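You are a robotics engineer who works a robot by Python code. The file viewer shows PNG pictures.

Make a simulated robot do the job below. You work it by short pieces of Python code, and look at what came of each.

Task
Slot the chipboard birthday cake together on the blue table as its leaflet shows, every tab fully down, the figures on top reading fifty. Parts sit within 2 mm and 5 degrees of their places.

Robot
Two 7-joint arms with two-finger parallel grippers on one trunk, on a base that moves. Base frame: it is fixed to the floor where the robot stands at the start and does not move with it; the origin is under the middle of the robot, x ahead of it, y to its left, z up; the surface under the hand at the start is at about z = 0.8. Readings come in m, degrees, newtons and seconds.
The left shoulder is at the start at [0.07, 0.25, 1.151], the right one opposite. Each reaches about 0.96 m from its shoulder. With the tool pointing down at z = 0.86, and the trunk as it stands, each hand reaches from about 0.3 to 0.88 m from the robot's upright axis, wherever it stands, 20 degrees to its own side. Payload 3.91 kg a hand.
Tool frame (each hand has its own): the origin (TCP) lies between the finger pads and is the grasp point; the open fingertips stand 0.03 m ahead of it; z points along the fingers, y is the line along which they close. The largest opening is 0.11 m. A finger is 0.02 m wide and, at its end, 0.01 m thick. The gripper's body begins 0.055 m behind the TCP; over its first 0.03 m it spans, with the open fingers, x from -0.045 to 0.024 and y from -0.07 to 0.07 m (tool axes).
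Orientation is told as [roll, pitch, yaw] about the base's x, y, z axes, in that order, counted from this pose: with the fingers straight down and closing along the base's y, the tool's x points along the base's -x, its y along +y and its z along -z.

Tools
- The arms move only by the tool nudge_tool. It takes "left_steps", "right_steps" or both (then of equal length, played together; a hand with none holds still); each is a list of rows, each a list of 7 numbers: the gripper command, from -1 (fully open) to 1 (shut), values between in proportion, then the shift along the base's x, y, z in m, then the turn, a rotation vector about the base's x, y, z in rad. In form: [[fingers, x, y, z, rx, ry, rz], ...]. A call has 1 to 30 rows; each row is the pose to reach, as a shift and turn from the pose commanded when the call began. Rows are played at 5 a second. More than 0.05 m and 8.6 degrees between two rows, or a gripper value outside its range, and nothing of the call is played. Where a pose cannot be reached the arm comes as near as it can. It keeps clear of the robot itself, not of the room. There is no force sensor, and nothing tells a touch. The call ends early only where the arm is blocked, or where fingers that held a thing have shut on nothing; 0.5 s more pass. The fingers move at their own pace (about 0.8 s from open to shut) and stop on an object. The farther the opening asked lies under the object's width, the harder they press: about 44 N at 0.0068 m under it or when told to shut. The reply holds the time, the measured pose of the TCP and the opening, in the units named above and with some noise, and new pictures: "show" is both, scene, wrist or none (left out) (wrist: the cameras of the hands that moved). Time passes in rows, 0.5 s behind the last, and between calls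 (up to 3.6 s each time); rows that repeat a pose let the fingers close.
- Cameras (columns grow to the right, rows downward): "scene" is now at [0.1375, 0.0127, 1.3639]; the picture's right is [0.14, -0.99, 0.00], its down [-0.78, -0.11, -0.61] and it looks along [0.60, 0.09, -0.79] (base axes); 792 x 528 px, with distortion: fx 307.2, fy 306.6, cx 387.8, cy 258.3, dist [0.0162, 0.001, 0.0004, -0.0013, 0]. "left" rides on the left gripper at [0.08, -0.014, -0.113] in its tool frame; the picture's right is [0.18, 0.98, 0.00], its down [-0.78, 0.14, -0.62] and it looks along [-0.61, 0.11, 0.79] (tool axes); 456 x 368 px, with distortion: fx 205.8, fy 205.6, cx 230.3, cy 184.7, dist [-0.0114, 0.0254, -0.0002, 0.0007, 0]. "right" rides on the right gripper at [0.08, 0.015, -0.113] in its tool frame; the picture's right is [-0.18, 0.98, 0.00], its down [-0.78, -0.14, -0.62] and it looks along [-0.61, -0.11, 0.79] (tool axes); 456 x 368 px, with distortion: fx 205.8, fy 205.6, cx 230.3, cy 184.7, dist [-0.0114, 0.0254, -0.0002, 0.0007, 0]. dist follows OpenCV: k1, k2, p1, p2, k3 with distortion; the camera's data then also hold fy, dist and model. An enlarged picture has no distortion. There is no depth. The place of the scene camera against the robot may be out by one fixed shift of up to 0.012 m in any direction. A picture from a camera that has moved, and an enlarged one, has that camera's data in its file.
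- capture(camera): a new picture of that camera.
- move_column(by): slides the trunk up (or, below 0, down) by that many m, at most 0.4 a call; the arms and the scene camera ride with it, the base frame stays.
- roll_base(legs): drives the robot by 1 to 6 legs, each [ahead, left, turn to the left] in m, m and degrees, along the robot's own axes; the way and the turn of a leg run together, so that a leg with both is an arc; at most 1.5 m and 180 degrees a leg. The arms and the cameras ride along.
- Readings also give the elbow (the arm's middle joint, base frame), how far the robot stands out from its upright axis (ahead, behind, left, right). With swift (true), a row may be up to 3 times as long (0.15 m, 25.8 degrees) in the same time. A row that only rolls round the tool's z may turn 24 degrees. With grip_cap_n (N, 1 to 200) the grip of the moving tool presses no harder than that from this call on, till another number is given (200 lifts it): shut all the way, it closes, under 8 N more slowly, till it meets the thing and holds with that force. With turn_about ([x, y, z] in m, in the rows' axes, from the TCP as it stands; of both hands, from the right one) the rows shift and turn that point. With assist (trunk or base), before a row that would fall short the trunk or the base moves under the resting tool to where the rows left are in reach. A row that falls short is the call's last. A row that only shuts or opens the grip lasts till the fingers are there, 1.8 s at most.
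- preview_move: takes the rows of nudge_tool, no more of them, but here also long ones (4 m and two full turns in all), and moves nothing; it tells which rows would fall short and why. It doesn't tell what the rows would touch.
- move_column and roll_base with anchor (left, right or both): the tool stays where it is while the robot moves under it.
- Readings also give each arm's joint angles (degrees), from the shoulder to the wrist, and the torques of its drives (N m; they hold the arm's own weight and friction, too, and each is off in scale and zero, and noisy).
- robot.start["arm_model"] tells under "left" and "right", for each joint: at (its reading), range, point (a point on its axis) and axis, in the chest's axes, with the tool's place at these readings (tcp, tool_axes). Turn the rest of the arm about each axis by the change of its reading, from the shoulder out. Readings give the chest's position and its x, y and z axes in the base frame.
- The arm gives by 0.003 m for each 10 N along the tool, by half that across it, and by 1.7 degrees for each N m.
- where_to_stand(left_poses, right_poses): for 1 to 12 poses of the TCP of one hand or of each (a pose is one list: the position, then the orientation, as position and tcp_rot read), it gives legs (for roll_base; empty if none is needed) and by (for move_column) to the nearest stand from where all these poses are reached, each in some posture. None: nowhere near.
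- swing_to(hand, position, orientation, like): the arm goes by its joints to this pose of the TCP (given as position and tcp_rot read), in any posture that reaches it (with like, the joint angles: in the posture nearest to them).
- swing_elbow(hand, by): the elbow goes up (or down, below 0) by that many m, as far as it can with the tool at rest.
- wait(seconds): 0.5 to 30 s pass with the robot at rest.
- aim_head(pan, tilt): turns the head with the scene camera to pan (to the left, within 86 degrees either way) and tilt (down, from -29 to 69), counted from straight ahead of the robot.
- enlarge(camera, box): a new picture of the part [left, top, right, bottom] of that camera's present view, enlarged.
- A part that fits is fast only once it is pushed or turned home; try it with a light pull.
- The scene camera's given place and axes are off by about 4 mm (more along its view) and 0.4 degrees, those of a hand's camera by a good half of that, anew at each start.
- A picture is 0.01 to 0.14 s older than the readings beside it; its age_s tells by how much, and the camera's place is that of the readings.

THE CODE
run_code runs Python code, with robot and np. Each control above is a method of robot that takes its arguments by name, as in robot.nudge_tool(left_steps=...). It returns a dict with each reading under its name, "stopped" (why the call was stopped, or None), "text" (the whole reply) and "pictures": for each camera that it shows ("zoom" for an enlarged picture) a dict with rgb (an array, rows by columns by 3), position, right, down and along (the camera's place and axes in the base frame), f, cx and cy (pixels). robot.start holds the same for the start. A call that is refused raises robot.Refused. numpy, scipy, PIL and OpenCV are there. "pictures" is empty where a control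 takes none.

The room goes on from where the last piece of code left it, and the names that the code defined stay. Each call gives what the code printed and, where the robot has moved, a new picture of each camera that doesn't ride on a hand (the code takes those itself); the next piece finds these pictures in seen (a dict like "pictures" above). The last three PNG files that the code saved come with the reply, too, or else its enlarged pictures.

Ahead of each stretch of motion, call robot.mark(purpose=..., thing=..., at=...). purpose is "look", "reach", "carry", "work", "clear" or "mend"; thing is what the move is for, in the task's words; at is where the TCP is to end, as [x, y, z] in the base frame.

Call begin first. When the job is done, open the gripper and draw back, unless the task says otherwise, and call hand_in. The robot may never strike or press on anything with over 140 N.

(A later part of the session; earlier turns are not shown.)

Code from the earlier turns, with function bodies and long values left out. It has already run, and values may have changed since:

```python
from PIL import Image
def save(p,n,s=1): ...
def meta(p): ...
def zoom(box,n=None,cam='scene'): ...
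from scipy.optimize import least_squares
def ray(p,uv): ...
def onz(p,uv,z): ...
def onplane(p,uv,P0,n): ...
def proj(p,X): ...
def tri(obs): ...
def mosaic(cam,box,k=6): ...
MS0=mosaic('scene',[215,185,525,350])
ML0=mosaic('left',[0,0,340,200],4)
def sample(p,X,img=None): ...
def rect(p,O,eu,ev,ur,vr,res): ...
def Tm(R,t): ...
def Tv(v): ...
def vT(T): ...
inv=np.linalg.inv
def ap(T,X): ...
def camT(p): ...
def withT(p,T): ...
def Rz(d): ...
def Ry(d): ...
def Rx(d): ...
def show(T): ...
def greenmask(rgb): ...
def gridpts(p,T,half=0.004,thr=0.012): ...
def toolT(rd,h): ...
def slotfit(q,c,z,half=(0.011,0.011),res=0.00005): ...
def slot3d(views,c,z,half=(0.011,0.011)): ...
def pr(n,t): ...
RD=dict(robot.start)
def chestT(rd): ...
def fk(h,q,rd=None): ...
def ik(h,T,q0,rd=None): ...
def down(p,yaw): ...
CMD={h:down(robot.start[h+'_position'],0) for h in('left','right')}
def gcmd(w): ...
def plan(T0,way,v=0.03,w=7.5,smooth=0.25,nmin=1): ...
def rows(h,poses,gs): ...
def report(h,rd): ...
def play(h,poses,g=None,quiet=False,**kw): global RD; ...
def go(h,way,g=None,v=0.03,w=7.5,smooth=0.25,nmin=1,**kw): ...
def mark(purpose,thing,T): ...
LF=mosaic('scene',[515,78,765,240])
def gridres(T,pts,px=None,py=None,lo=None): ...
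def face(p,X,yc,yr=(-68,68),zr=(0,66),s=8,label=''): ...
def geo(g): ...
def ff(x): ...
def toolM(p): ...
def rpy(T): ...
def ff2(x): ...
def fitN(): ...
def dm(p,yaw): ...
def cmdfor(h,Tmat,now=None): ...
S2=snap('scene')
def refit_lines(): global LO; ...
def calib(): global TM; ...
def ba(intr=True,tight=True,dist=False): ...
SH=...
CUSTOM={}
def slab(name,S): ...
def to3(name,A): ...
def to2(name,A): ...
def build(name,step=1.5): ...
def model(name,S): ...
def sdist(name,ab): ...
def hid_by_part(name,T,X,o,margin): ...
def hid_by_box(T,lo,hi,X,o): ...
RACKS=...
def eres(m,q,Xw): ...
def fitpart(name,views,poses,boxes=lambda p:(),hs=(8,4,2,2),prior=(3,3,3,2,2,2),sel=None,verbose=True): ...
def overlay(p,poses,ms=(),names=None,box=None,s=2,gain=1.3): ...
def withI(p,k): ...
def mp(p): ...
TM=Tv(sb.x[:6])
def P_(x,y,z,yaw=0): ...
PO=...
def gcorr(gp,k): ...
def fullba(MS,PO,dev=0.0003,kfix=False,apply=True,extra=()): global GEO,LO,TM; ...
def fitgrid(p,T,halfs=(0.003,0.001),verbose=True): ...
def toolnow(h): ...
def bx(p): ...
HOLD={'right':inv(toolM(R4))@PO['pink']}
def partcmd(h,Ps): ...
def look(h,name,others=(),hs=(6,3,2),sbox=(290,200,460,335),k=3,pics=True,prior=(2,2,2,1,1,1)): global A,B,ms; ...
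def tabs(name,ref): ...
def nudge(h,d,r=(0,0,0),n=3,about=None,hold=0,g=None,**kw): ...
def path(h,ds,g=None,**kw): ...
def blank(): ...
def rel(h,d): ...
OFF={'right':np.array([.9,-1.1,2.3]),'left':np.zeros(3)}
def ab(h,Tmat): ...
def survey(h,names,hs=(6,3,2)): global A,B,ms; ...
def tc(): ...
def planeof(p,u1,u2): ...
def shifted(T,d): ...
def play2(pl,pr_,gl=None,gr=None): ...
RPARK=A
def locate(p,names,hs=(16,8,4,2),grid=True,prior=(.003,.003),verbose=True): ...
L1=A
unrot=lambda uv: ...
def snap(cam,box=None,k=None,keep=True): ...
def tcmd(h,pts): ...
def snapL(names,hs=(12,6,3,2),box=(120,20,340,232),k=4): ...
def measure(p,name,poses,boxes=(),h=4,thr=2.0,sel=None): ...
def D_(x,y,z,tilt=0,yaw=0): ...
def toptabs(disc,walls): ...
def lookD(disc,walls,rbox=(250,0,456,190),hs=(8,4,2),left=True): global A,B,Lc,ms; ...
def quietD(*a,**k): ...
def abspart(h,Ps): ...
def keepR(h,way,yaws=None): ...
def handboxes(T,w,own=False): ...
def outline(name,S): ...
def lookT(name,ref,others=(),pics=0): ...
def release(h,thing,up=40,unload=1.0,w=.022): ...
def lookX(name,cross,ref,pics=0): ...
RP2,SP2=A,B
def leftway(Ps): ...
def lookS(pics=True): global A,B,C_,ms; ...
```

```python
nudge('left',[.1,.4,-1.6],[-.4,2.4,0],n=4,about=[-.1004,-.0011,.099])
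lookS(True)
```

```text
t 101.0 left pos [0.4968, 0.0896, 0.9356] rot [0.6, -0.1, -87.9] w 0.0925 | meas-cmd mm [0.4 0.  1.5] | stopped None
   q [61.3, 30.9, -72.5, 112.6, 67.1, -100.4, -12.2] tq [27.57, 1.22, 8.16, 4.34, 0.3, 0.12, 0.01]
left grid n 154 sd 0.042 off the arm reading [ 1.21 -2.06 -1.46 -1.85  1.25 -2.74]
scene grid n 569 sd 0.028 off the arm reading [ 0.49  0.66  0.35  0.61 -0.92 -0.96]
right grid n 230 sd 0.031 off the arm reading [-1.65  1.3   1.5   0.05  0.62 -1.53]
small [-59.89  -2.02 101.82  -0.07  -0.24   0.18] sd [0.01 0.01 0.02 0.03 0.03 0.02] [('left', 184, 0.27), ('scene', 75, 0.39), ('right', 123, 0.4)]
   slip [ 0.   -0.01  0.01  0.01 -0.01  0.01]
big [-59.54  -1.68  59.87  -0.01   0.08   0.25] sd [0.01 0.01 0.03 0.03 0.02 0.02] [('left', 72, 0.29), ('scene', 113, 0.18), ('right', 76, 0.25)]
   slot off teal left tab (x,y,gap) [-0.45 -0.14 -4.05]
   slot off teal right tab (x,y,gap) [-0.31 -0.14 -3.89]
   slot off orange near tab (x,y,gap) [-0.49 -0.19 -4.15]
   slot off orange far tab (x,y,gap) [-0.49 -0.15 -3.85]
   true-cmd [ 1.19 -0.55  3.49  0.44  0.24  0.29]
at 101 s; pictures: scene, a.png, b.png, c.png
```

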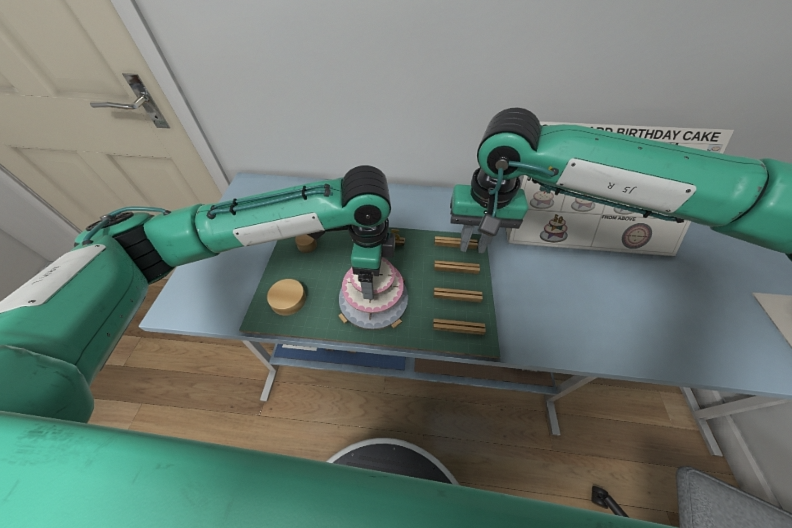

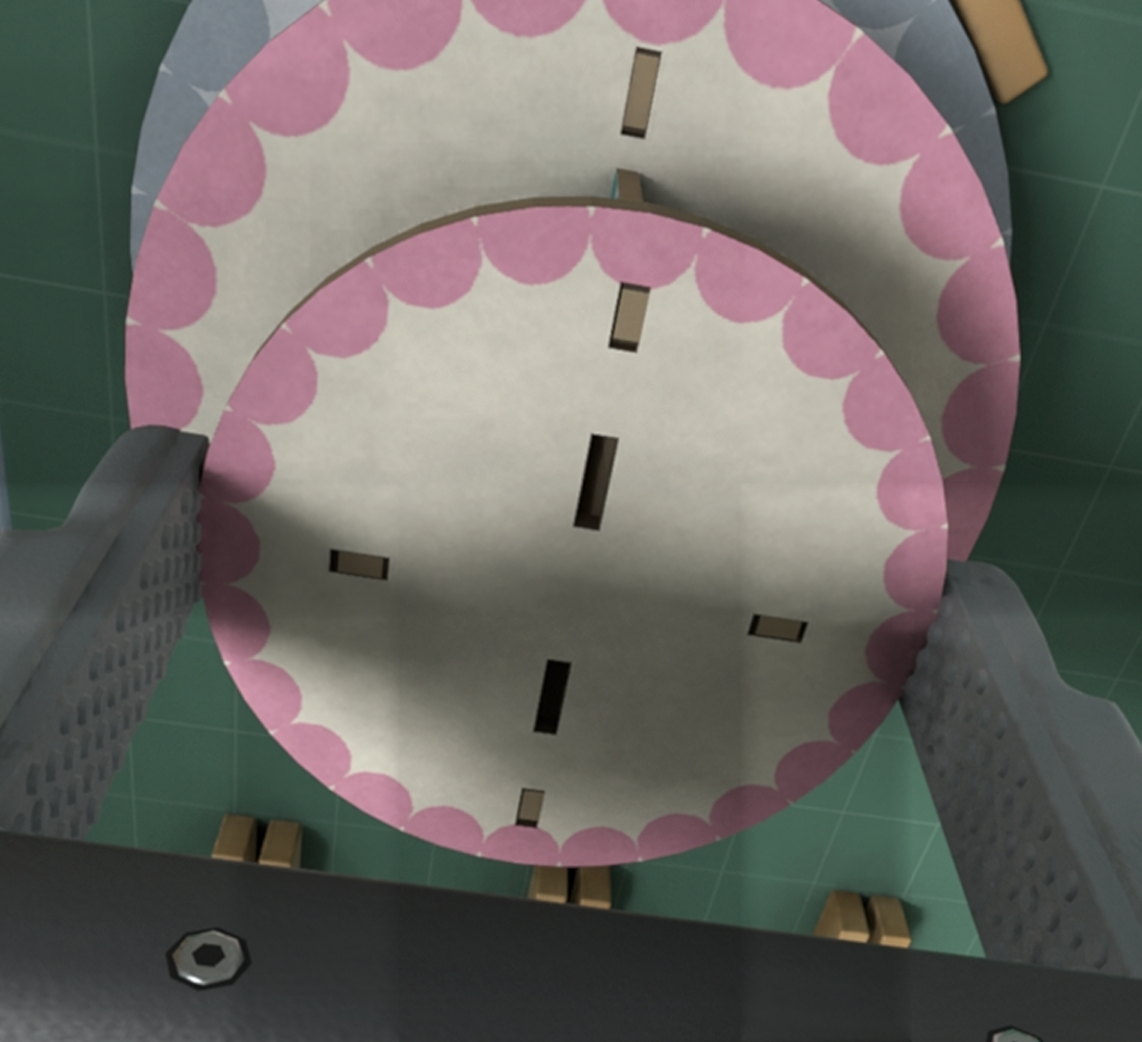

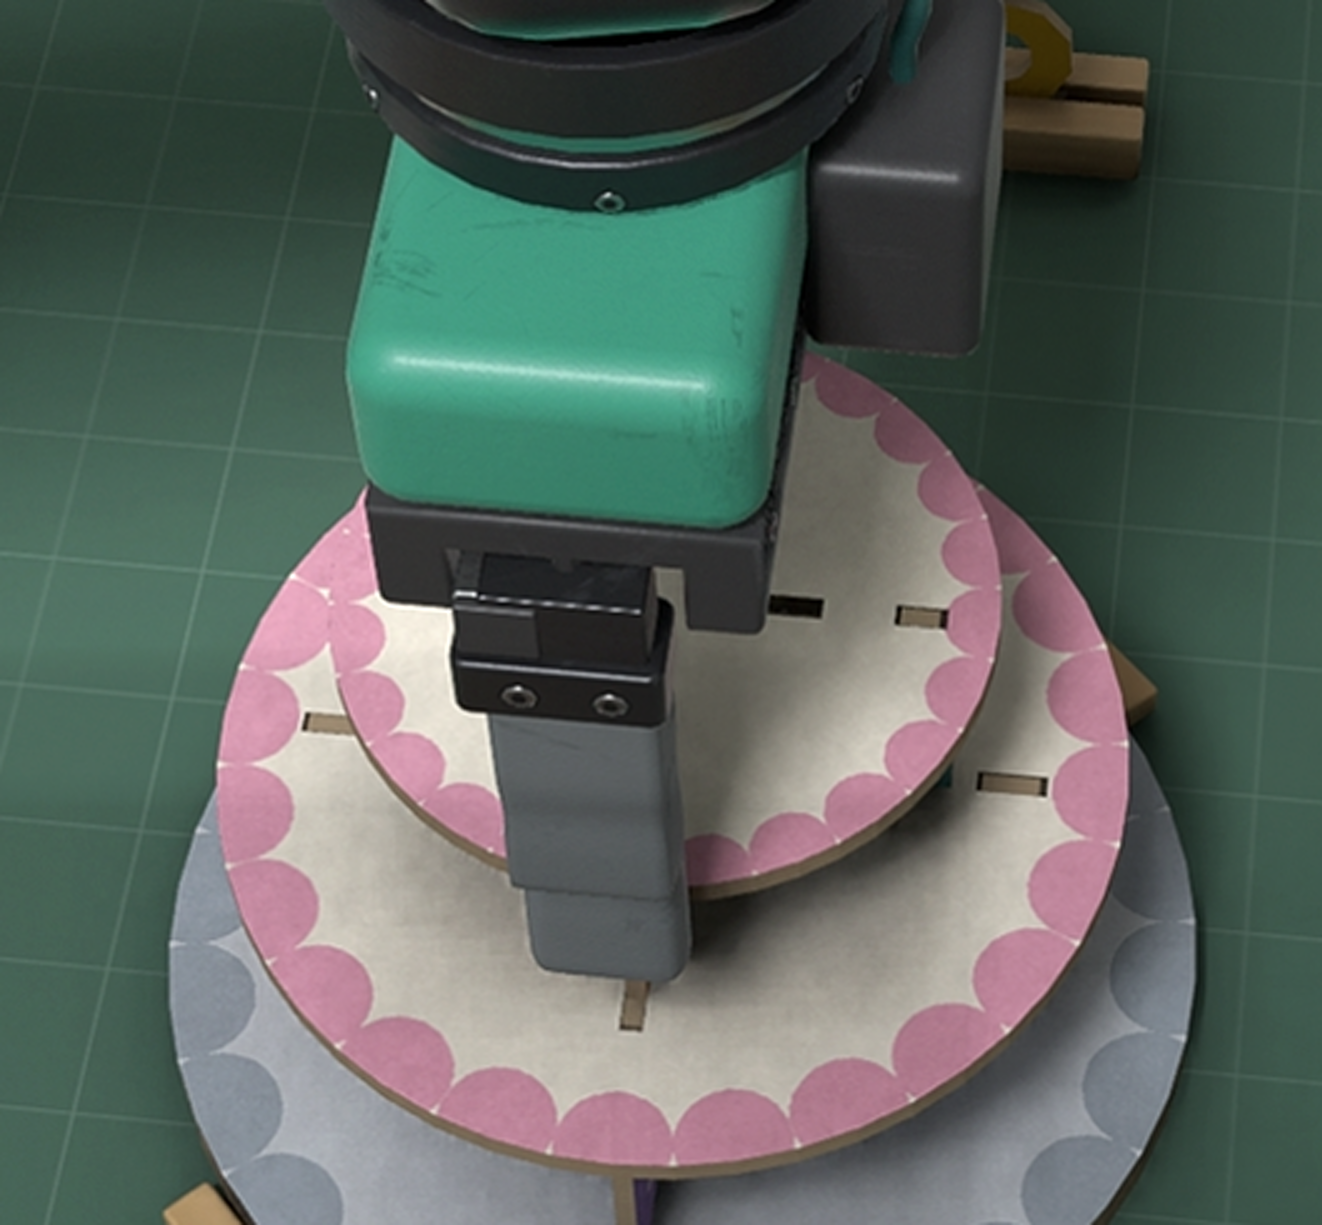

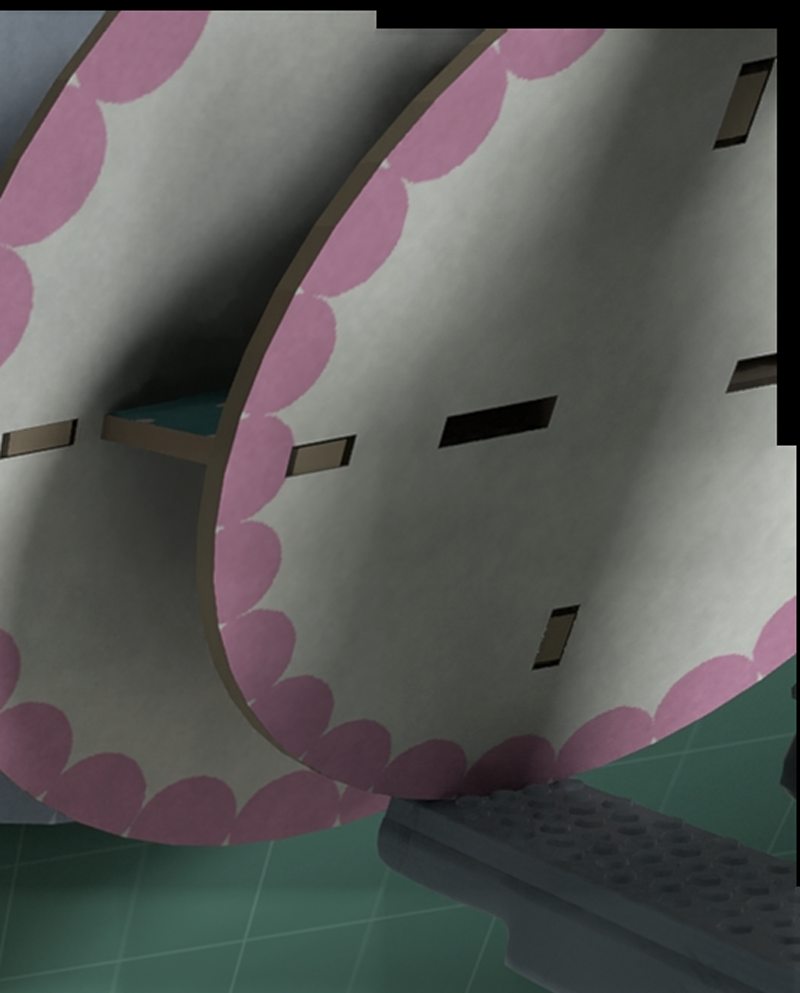

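```python
Image.fromarray(np.vstack([face(p,113.75,-0.6,(-56,56),(0,56),10) for p in (S2,RPARK,L1)])).save('a.png')
Image.fromarray(LF['rgb'][440:600,1050:1300]).resize((1250,800),Image.LANCZOS).save('b.png')
```

```text
at 101 s; pictures: a.png, b.png
```

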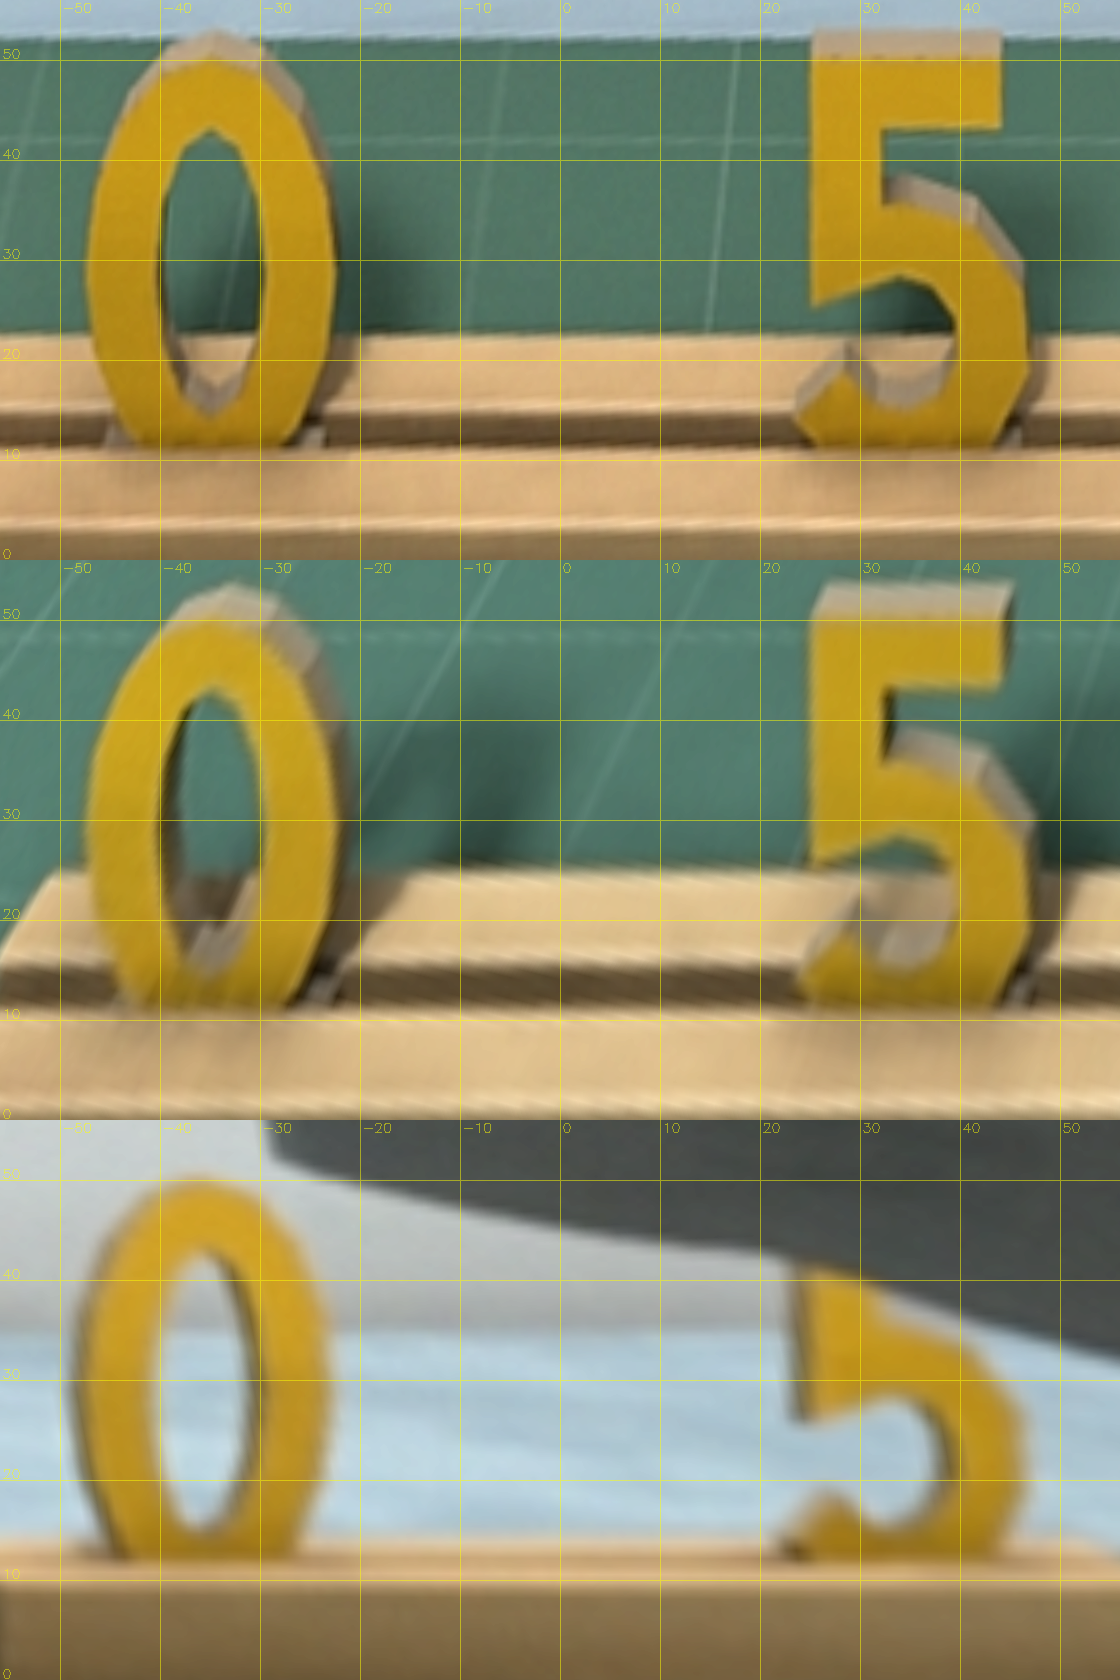

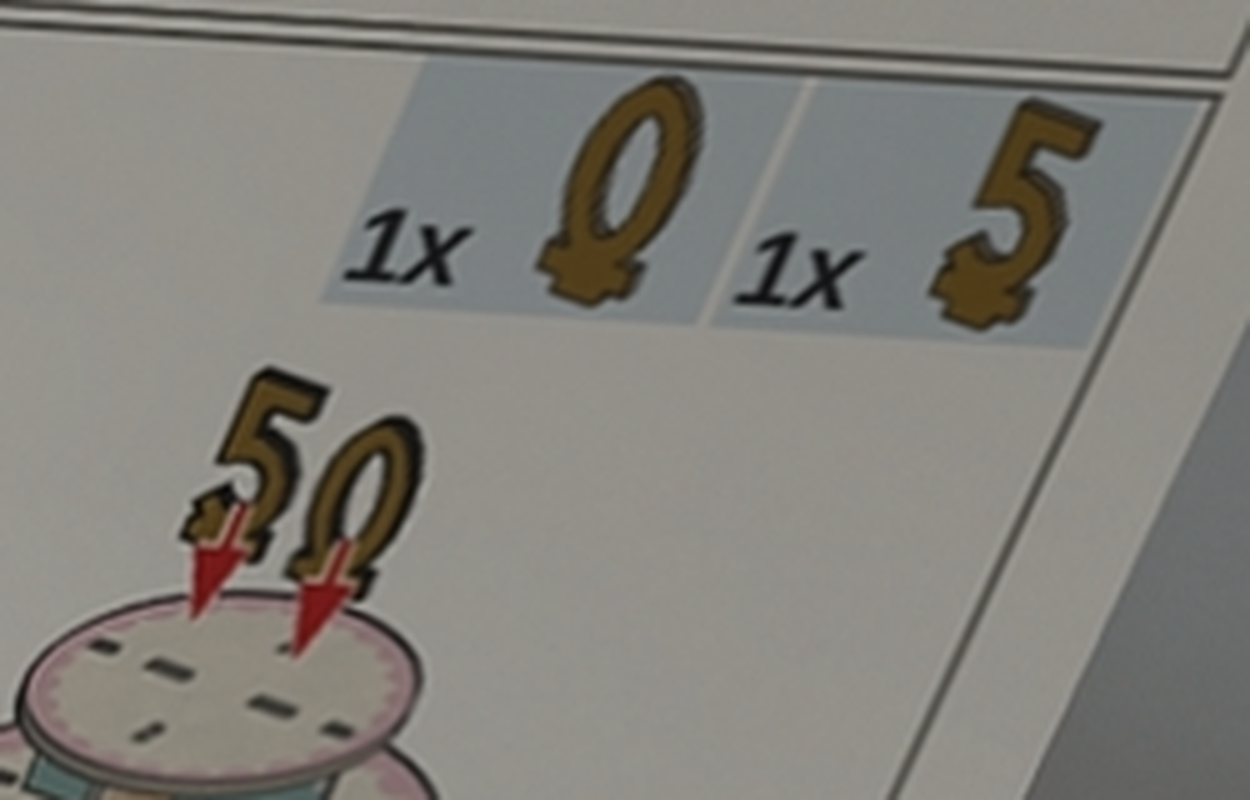

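```python
def mk(pts,hole=False):
    p=np.array([(-u,z-3.8) for u,z in pts],float);a=np.sum(p[:,0]*np.roll(p[:,1],-1)-p[:,1]*np.roll(p[:,0],-1))
    return p if (a>0)!=hole else p[::-1].copy()
footR=[(11,10.3),(11,3.8),(6,3.8),(6,1.2),(5.4,0)];footL=[(-u,z) for u,z in footR[::-1]]
o=[(4.9,48.8),(8.6,44.6),(11.3,37.3),(12.4,29),(11.3,20.7),(8.6,13.2),(6.2,10.3)];i_=[(2.7,41.3),(4.6,35.5),(5.4,29),(4.6,22.3),(2.7,16.2)]
CUSTOM['zero']=[mk([(0,50.4)]+o+footR+footL+[(-u,z) for u,z in o[::-1]]),mk([(0,43.1)]+i_+[(0,14.3)]+[(-u,z) for u,z in i_[::-1]],True)]
CUSTOM['five']=[mk([(-9.9,50.2),(9.1,50.2),(9.1,43.1),(-2.9,43.1),(-2.9,35.4),(-.5,35.8),(6.7,33.6),(11.3,27.3),(11.8,19),(7.2,10.3)]+footR+footL+[(-8.5,10.3),(-11.6,14.2),(-6.3,18.9),(-3.3,15.6),(.2,15.1),(3.2,16.7),(4.7,20.5),(4.5,24.5),(2.5,27.5),(-1.1,28.4),(-9.9,25.3)])]
RACKS[-1]=(np.eye(4),[.104,-.061,-.001],[.127,.06,.0125])
for n,y in(('zero',34.38),('five',-35.62)):
    build(n,1.0);P={n:P_(115.25,y,3.8)};V=[MS0,S2,SP2,RPARK,ML0]
    for it in range(2):
        ms=fitpart(n,V,P,lambda p:RACKS,hs=(3,2),prior=(1,.02,.02,.02,.5,.3),verbose=it==1)
        C0=[c.copy() for c in CUSTOM[n]];sp=np.cumsum([len(c) for c in C0])[:-1]
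        def f(d):
            CUSTOM[n]=[c+e for c,e in zip(C0,np.split(d.reshape(-1,2),sp))];Xw=ap(P[n],model(n,SH)[0])
            return np.concatenate([eres(m,mp(m['p']),Xw)/.3 for m in ms]+[d/.25])
        s=least_squares(f,np.zeros(2*sum(len(c) for c in C0)),loss='soft_l1');f(s.x)
    ms=fitpart(n,V,P,lambda p:RACKS,hs=(2,2),prior=(1,.02,.02,.02,.5,.3));PO[n]=P[n]
    Image.fromarray(overlay(S2,PO,ms,s=5)).save('b.png' if n=='zero' else 'c.png')
release('left','small disc',up=30,unload=.8,w=.11)
OFF['left']=np.array([1.3,-.2,2.3]);RL=(TM@dm([0,0,0],-90))[:3,:3]
def abL(p): return Tm(RL,ab('left',dm(p,-90))[:3,3])
x,y=PO['zero'][:2,3]*1000
way=[abL([50,21,152]),abL([x,y,118]),abL([x,y,60])];mark('reach','figure 0',way[-1])
ps=plan(CMD['left'],way,v=[.032,.032,.016],smooth=.2);n=len(ps)
rd=play('left',ps,np.interp(np.arange(n),[0,6],[-.85,gcmd(.022)]));print([l for l in rd['text'].split('\n') if 'reach' in l])
A=snap('left');B=snap('scene');print(rpy(toolM(A)),(rpy(toolM(A))-rpy(inv(TM)@CMD['left'])).round(2))
C_=snap('right',(250,0,456,230),5);fitpart('zero',[A,B,C_],PO,bx,hs=(3,2),prior=(.5,.5,.05,.1,.5,.5));fitpart('small',[B,C_],PO,bx,hs=(4,2));fitpart('big',[B,C_],PO,bx,hs=(4,2));save(A,'a.png')
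```

```text
zero [115.25  34.39   3.79  -0.01  -0.2    0.03] sd [0.03 0.01 0.02 0.02 0.05 0.09] [('scene', 102, 0.1), ('scene', 101, 0.08), ('scene', 113, 0.1), ('right', 133, 0.2), ('left', 171, 0.22)]
zero [115.28  34.39   3.79  -0.01  -0.24   0.08] sd [0.03 0.01 0.02 0.02 0.05 0.09] [('scene', 102, 0.08), ('scene', 101, 0.07), ('scene', 113, 0.09), ('right', 133, 0.18), ('left', 169, 0.23)]
five [115.1  -35.54   3.87  -0.01   0.11  -0.27] sd [0.03 0.01 0.02 0.02 0.04 0.08] [('scene', 157, 0.09), ('scene', 157, 0.09), ('scene', 157, 0.09), ('right', 141, 0.15), ('left', 190, 0.23)]
five [115.12 -35.54   3.87  -0.01   0.06  -0.21] sd [0.03 0.01 0.01 0.02 0.04 0.08] [('scene', 163, 0.08), ('scene', 163, 0.08), ('scene', 163, 0.09), ('right', 139, 0.14), ('left', 190, 0.22)]
t 102.4 left pos [0.4963, 0.0905, 0.964] rot [0.5, 0.0, -87.9] w 0.1095 | meas-cmd mm [-0.1  0.9 -0.1] | stopped None
   q [65.0, 31.3, -72.7, 113.6, 71.0, -101.3, -10.8] tq [29.12, 1.48, 8.59, 3.81, 0.2, 0.04, -0.03]
t 105.3 left pos [0.6704, 0.1321, 0.8714] rot [0.1, 0.3, -87.7] w 0.0257 | meas-cmd mm [0.2 0.1 0.4] | stopped None
   q [65.2, 24.6, -74.8, 76.5, 66.8, -88.8, -38.6] tq [36.16, 0.3, 8.91, 5.33, 0.18, -0.09, -0.09]
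[]
left grid n 124 sd 0.040 off the arm reading [ 2.08 -1.72 -0.3   0.66  1.12 -2.21]
scene grid n 658 sd 0.028 off the arm reading [ 0.38  0.61  0.23  0.6  -0.86 -1.02]
[115.42  34.19  59.11   0.15   0.26 -89.91] [ 1.44 -0.4   1.41  0.15  0.26  0.09]
right grid n 240 sd 0.023 off the arm reading [-1.6   1.13  1.41 -0.66  0.43 -1.67]
zero [115.32  34.41   3.76   0.17  -0.2   -0.31] sd [0.03 0.04 0.04 0.09 0.05 0.07] [('left', 172, 0.32), ('scene', 15, 0.23), ('right', 96, 0.21)]
small [-59.61  -1.86 101.87  -0.03   0.17   0.1 ] sd [0.02 0.02 0.03 0.03 0.03 0.03] [('scene', 227, 0.15), ('right', 133, 0.28)]
big [-59.63  -1.5   59.98   0.     0.16   0.29] sd [0.03 0.02 0.06 0.04 0.03 0.03] [('scene', 114, 0.17), ('right', 76, 0.25)]
at 105 s; pictures: scene, b.png, c.png, a.png
```

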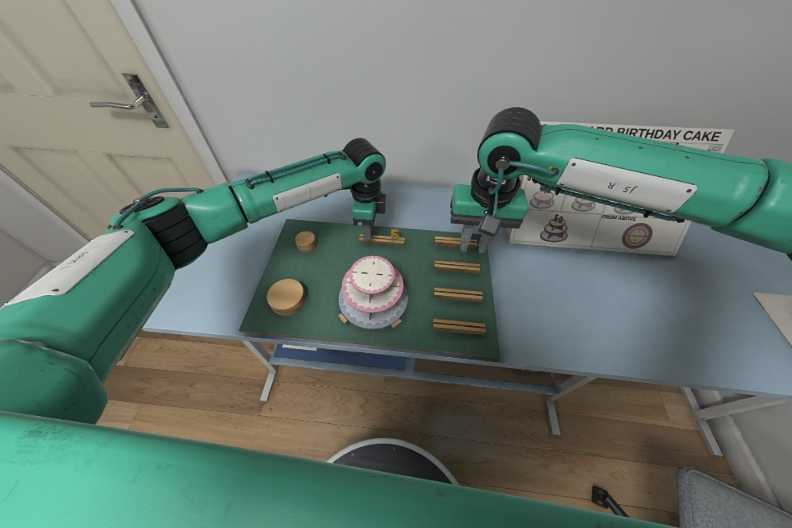

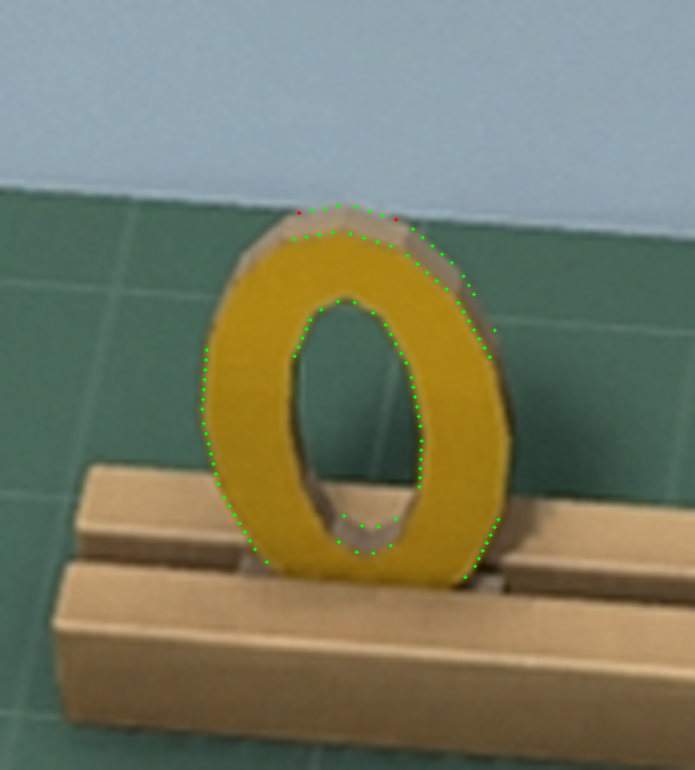

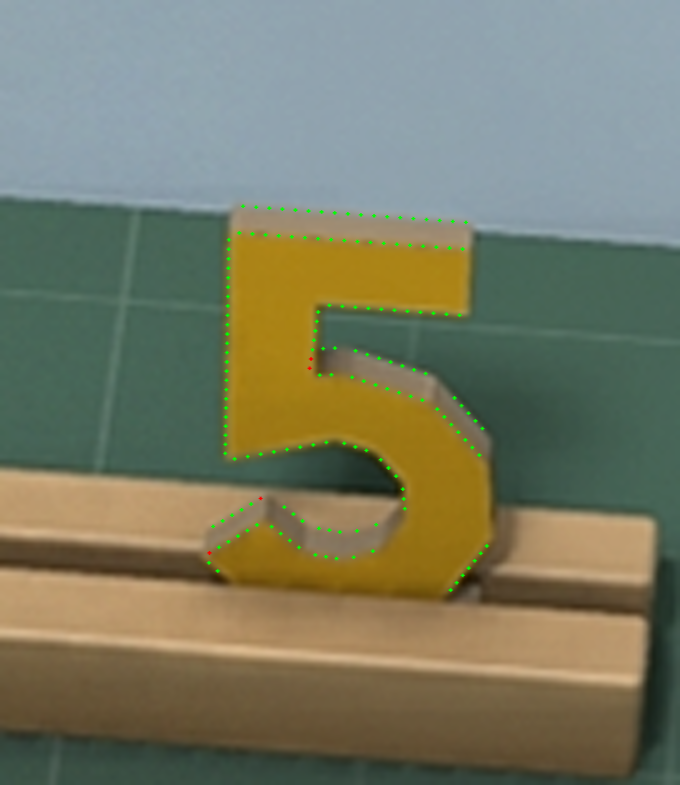

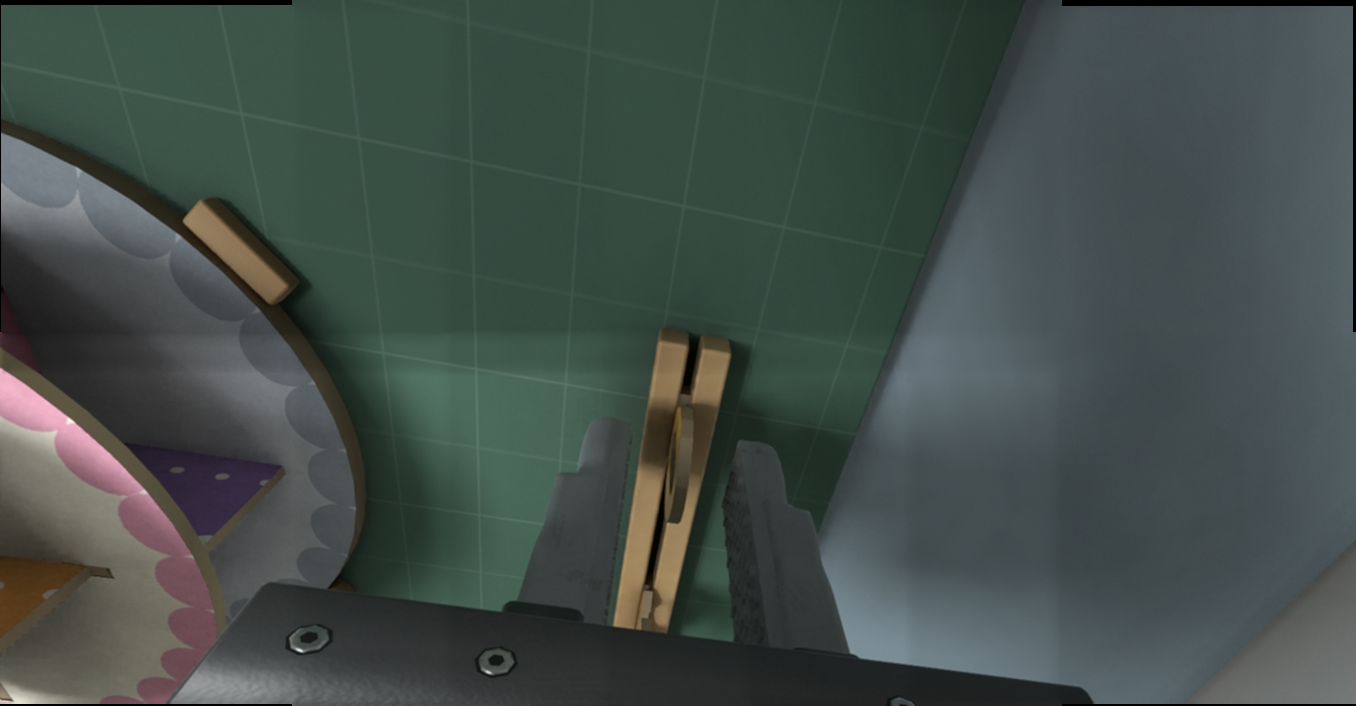

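```python
def lookF(name,side,pics=False):
    global A,B,C_,ms
    A=snap('left',k=4);B=snap('scene');C_=snap('right',(250,0,456,230),5);PO[name]=toolM(A)@HOLD['left'];V=[A,B,C_]
    ms=fitpart(name,V,PO,bx,hs=(4,2,2),prior=(.3,.3,.3,.3,.3,.2));H=inv(toolM(A))@PO[name];print('   slip',show(inv(HOLD['left'])@H));HOLD['left']=H
    ms+=fitpart('small',V,PO,bx,hs=(5,3,2),prior=(1,1,.5,.5,.5,.3))
    e=ap(inv(PO['small'])@PO[name],[0,0,-.0038])*1000-[0,16*side,0];print('   tab tip off its slot (x,y,height)',e.round(2),'true-cmd',(rpy(toolM(A))-rpy(inv(TM)@CMD['left'])).round(2))
    if pics:
        for p,fn,s in((A,'a.png',2),(B,'b.png',3),(C_,'c.png',1.5)):
            U=proj(mp(p),ap(PO[name],model(name,SH)[0]));Image.fromarray(overlay(p,PO,ms if pics==1 else [],names=[name],box=[*(U.min(0)-130),*(U.max(0)+130)],s=s,gain=1.1)).save(fn)
    else: blank()
    return e
def carryF(name,side,thing):
    global A
    play('left',[CMD['left']],[1]);assert .001<RD['left_gripper_width']<.0045
    A=snap('left');HOLD['left']=inv(toolM(A))@PO[name];print(show(HOLD['left']));HOLD['left'][1,3]=0
    x,y=PO[name][:2,3]*1000;sx,sy,sz=ap(PO['small'],[0,.016*side,0])*1000;d=(toolM(A)[:3,3]-(toolM(A)@HOLD['left'])[:3,3])*1000
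    way=[rel('left',(0,0,45))]+[abL(np.array(p)+d) for p in([50,.6*y+.4*sy,128],[sx,sy,134],[sx,sy,sz+3.8+4])]
    mark('carry',thing,abL(np.array([sx,sy,sz])+d))
    rd=go('left',way,v=[.02,.032,.032,.012],smooth=.2);sh=[l for l in rd['text'].split('\n') if 'reach' in l];print(sh)
    if not sh: lookF(name,side,1)
carryF('zero',-1,'figure 0')
```

```text
t 106.6 left pos [0.6709, 0.1316, 0.8723] rot [0.3, -0.1, -87.8] w 0.0029 | meas-cmd mm [ 0.7 -0.4  1.3] | stopped None
   q [65.0, 24.9, -74.6, 76.9, 66.7, -88.5, -38.5] tq [36.27, 1.14, 9.34, 4.71, 0.13, -0.03, -0.03]
left grid n 133 sd 0.033 off the arm reading [ 3.03 -1.1  -1.53 -0.25  1.46 -1.37]
[  -0.08   -0.21   55.9  -126.62 -127.53   -0.01]
t 109.8 left pos [0.4987, 0.0735, 0.9774] rot [0.3, -0.1, -87.8] w 0.0029 | meas-cmd mm [1.5 0.4 0.8] | stopped None
   q [69.3, 29.4, -75.6, 112.6, 74.2, -100.0, -8.3] tq [30.42, 2.12, 8.92, 3.9, 0.12, -0.01, 0.0]
[]
left grid n 256 sd 0.066 off the arm reading [ 2.48 -0.67 -1.89 -0.38  0.41 -3.69]
scene grid n 635 sd 0.029 off the arm reading [ 0.38  0.53  0.28  0.54 -0.8  -1.02]
right grid n 258 sd 0.024 off the arm reading [-1.53  1.15  1.39 -0.65  0.44 -1.62]
zero [-59.04 -17.45 110.81  -0.38  -0.26   0.12] sd [0.01 0.04 0.04 0.11 0.03 0.05] [('left', 77, 0.46), ('scene', 45, 0.4), ('right', 87, 0.2)]
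   slip [-0.03 -0.1   0.72 -0.52 -0.14  0.44]
small [-59.57  -1.72 101.71  -0.02   0.15   0.17] sd [0.01 0.01 0.02 0.04 0.03 0.03] [('left', 147, 0.37), ('scene', 166, 0.28), ('right', 108, 0.29)]
   tab tip off its slot (x,y,height) [0.49 0.25 5.3 ] true-cmd [ 1.95  0.33  2.71  0.33 -0.06  0.1 ]
at 110 s; pictures: scene, a.png, b.png, c.png
```

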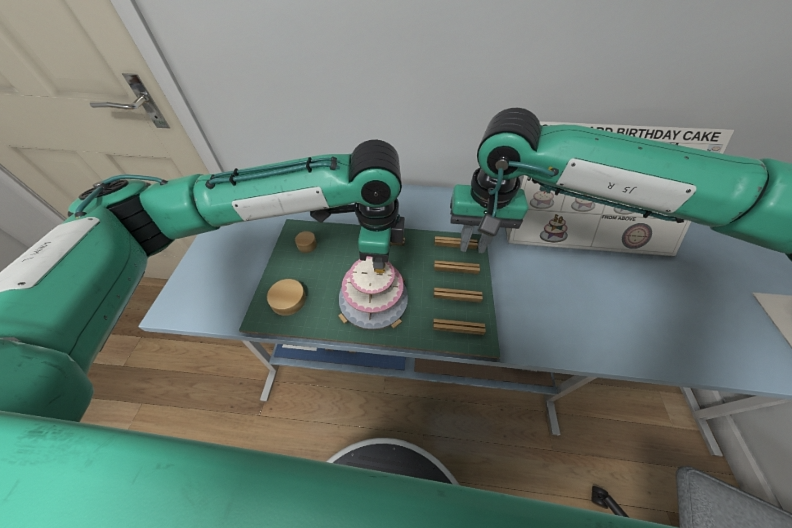

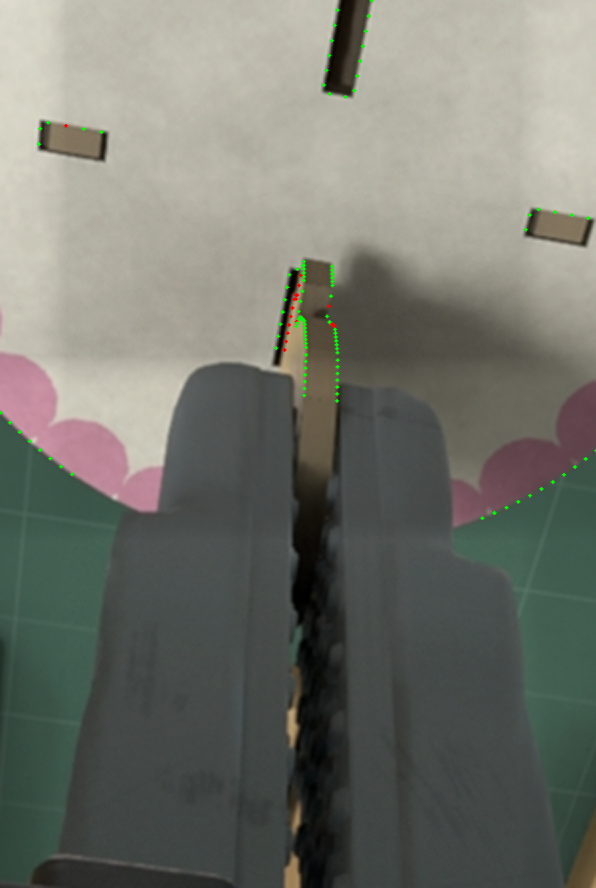

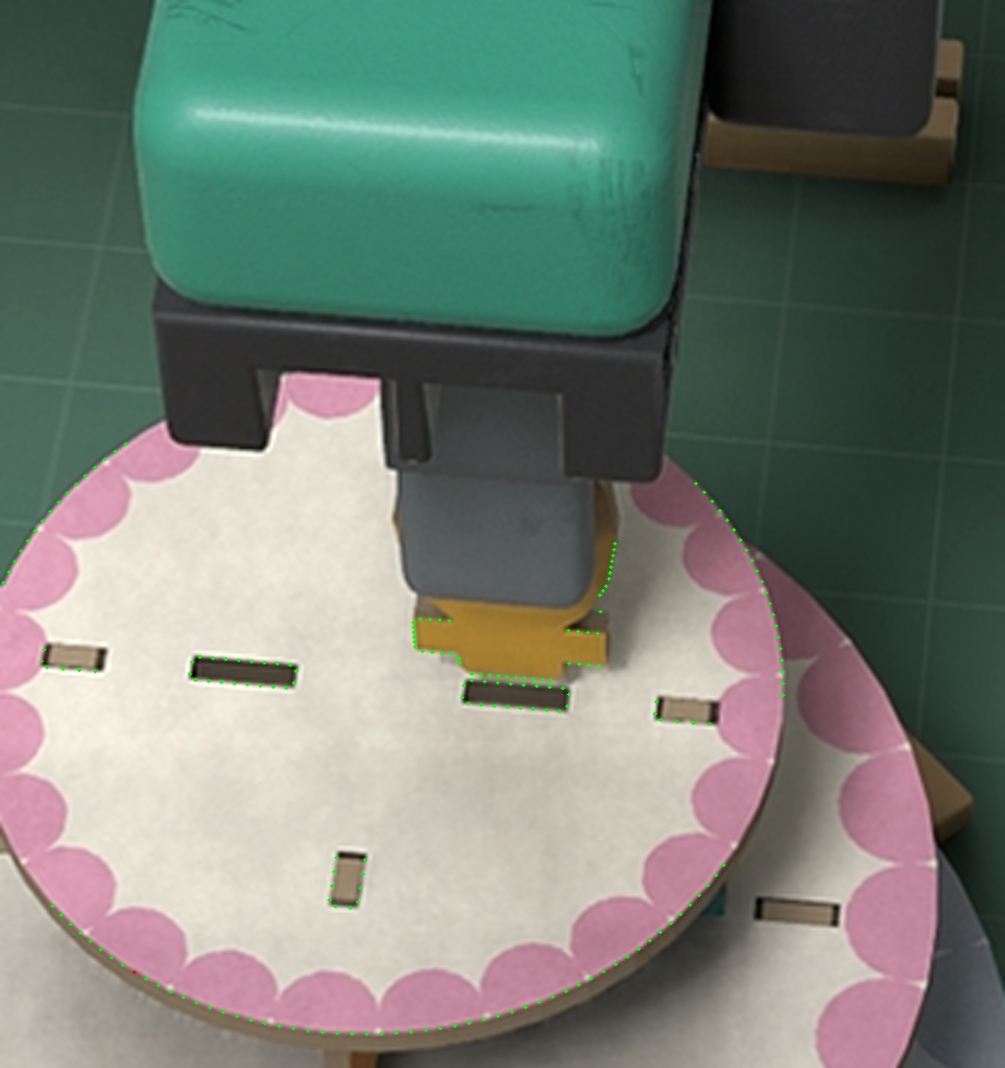

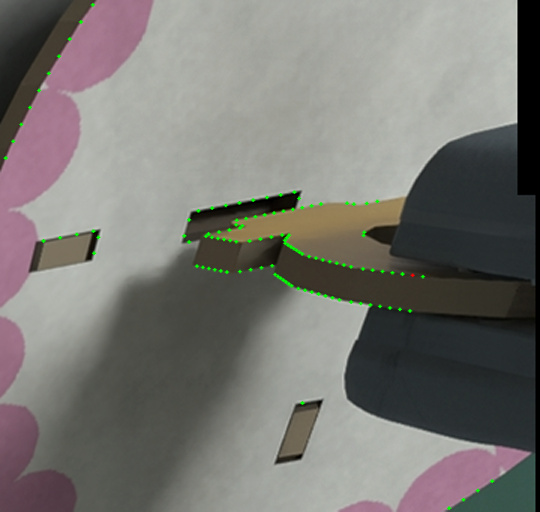

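```python
mark('work','figure 0',rel('left',(-.5,-.25,-9)))
path('left',[(0,-.1,-2.5),(0,-.2,-5),(-.2,-.2,-6.1),(-.5,-.2,-6.3),(-.8,-.2,-6.5)])
e=lookF('zero',-1)
```

```text
t 110.9 left pos [0.4978, 0.074, 0.9709] rot [0.3, -0.1, -87.8] w 0.0029 | meas-cmd mm [1.4 1.2 0.8] | stopped None
   q [68.8, 29.5, -76.1, 112.4, 73.5, -99.5, -8.6] tq [30.21, 1.92, 8.8, 3.71, 0.13, 0.08, 0.03]
left grid n 253 sd 0.068 off the arm reading [ 2.21 -1.45 -1.44  1.37 -0.4  -2.24]
scene grid n 633 sd 0.028 off the arm reading [ 0.45  0.58  0.23  0.59 -0.86 -1.  ]
right grid n 258 sd 0.022 off the arm reading [-1.57  1.1   1.33 -0.76  0.45 -1.65]
zero [-58.86 -17.52 103.69  -0.43  -0.26   0.2 ] sd [0.01 0.04 0.03 0.11 0.04 0.04] [('left', 70, 0.2), ('scene', 34, 0.37), ('right', 75, 0.23)]
   slip [ 0.02  0.01 -0.04 -0.08 -0.03  0.08]
small [-59.11  -1.69 101.76   0.02   0.21   0.12] sd [0.01 0.01 0.02 0.04 0.03 0.03] [('left', 139, 0.42), ('scene', 149, 0.32), ('right', 98, 0.33)]
   tab tip off its slot (x,y,height) [ 0.24  0.14 -1.86] true-cmd [ 2.94  0.43  2.13  0.3  -0.04  0.08]
at 111 s; pictures: scene, a.png
```

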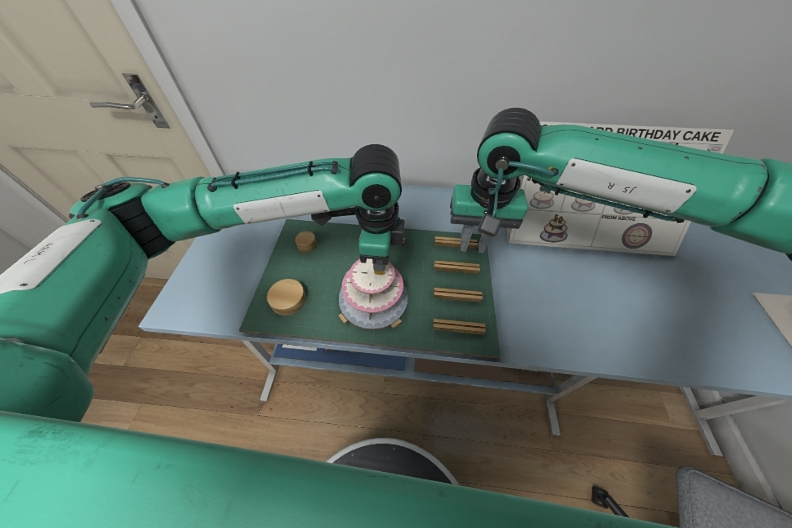

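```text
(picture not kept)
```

```python
path('left',[(.2,0,-1.6),(.3,0,-3.3)])
e=lookF('zero',-1,2)
```

```text
t 111.5 left pos [0.4975, 0.0729, 0.9699] rot [0.3, -0.1, -87.8] w 0.0029 | meas-cmd mm [0.8 0.1 3.1] | stopped None
   q [68.6, 29.4, -76.2, 112.3, 73.3, -99.4, -8.6] tq [29.98, 0.26, 8.97, 2.69, 0.13, -0.04, 0.03]
left grid n 251 sd 0.064 off the arm reading [ 1.89 -0.17 -1.67 -0.05 -0.49 -3.16]
scene grid n 633 sd 0.027 off the arm reading [ 0.39  0.59  0.33  0.56 -0.84 -1.03]
right grid n 260 sd 0.024 off the arm reading [-1.59  1.09  1.4  -0.66  0.47 -1.62]
zero [-58.9  -17.64 101.64  -0.31  -0.27   0.2 ] sd [0.01 0.04 0.03 0.12 0.03 0.04] [('left', 68, 0.16), ('scene', 32, 0.4), ('right', 70, 0.26)]
   slip [ 0.    0.03  0.01  0.1  -0.01  0.  ]
small [-59.15  -1.71 101.74   0.06   0.18   0.15] sd [0.01 0.01 0.02 0.04 0.03 0.03] [('left', 137, 0.39), ('scene', 145, 0.3), ('right', 99, 0.32)]
   tab tip off its slot (x,y,height) [ 0.23  0.04 -3.88] true-cmd [ 2.59  0.25  3.37  0.3  -0.02  0.08]
at 112 s; pictures: scene, a.png, b.png, c.png
```

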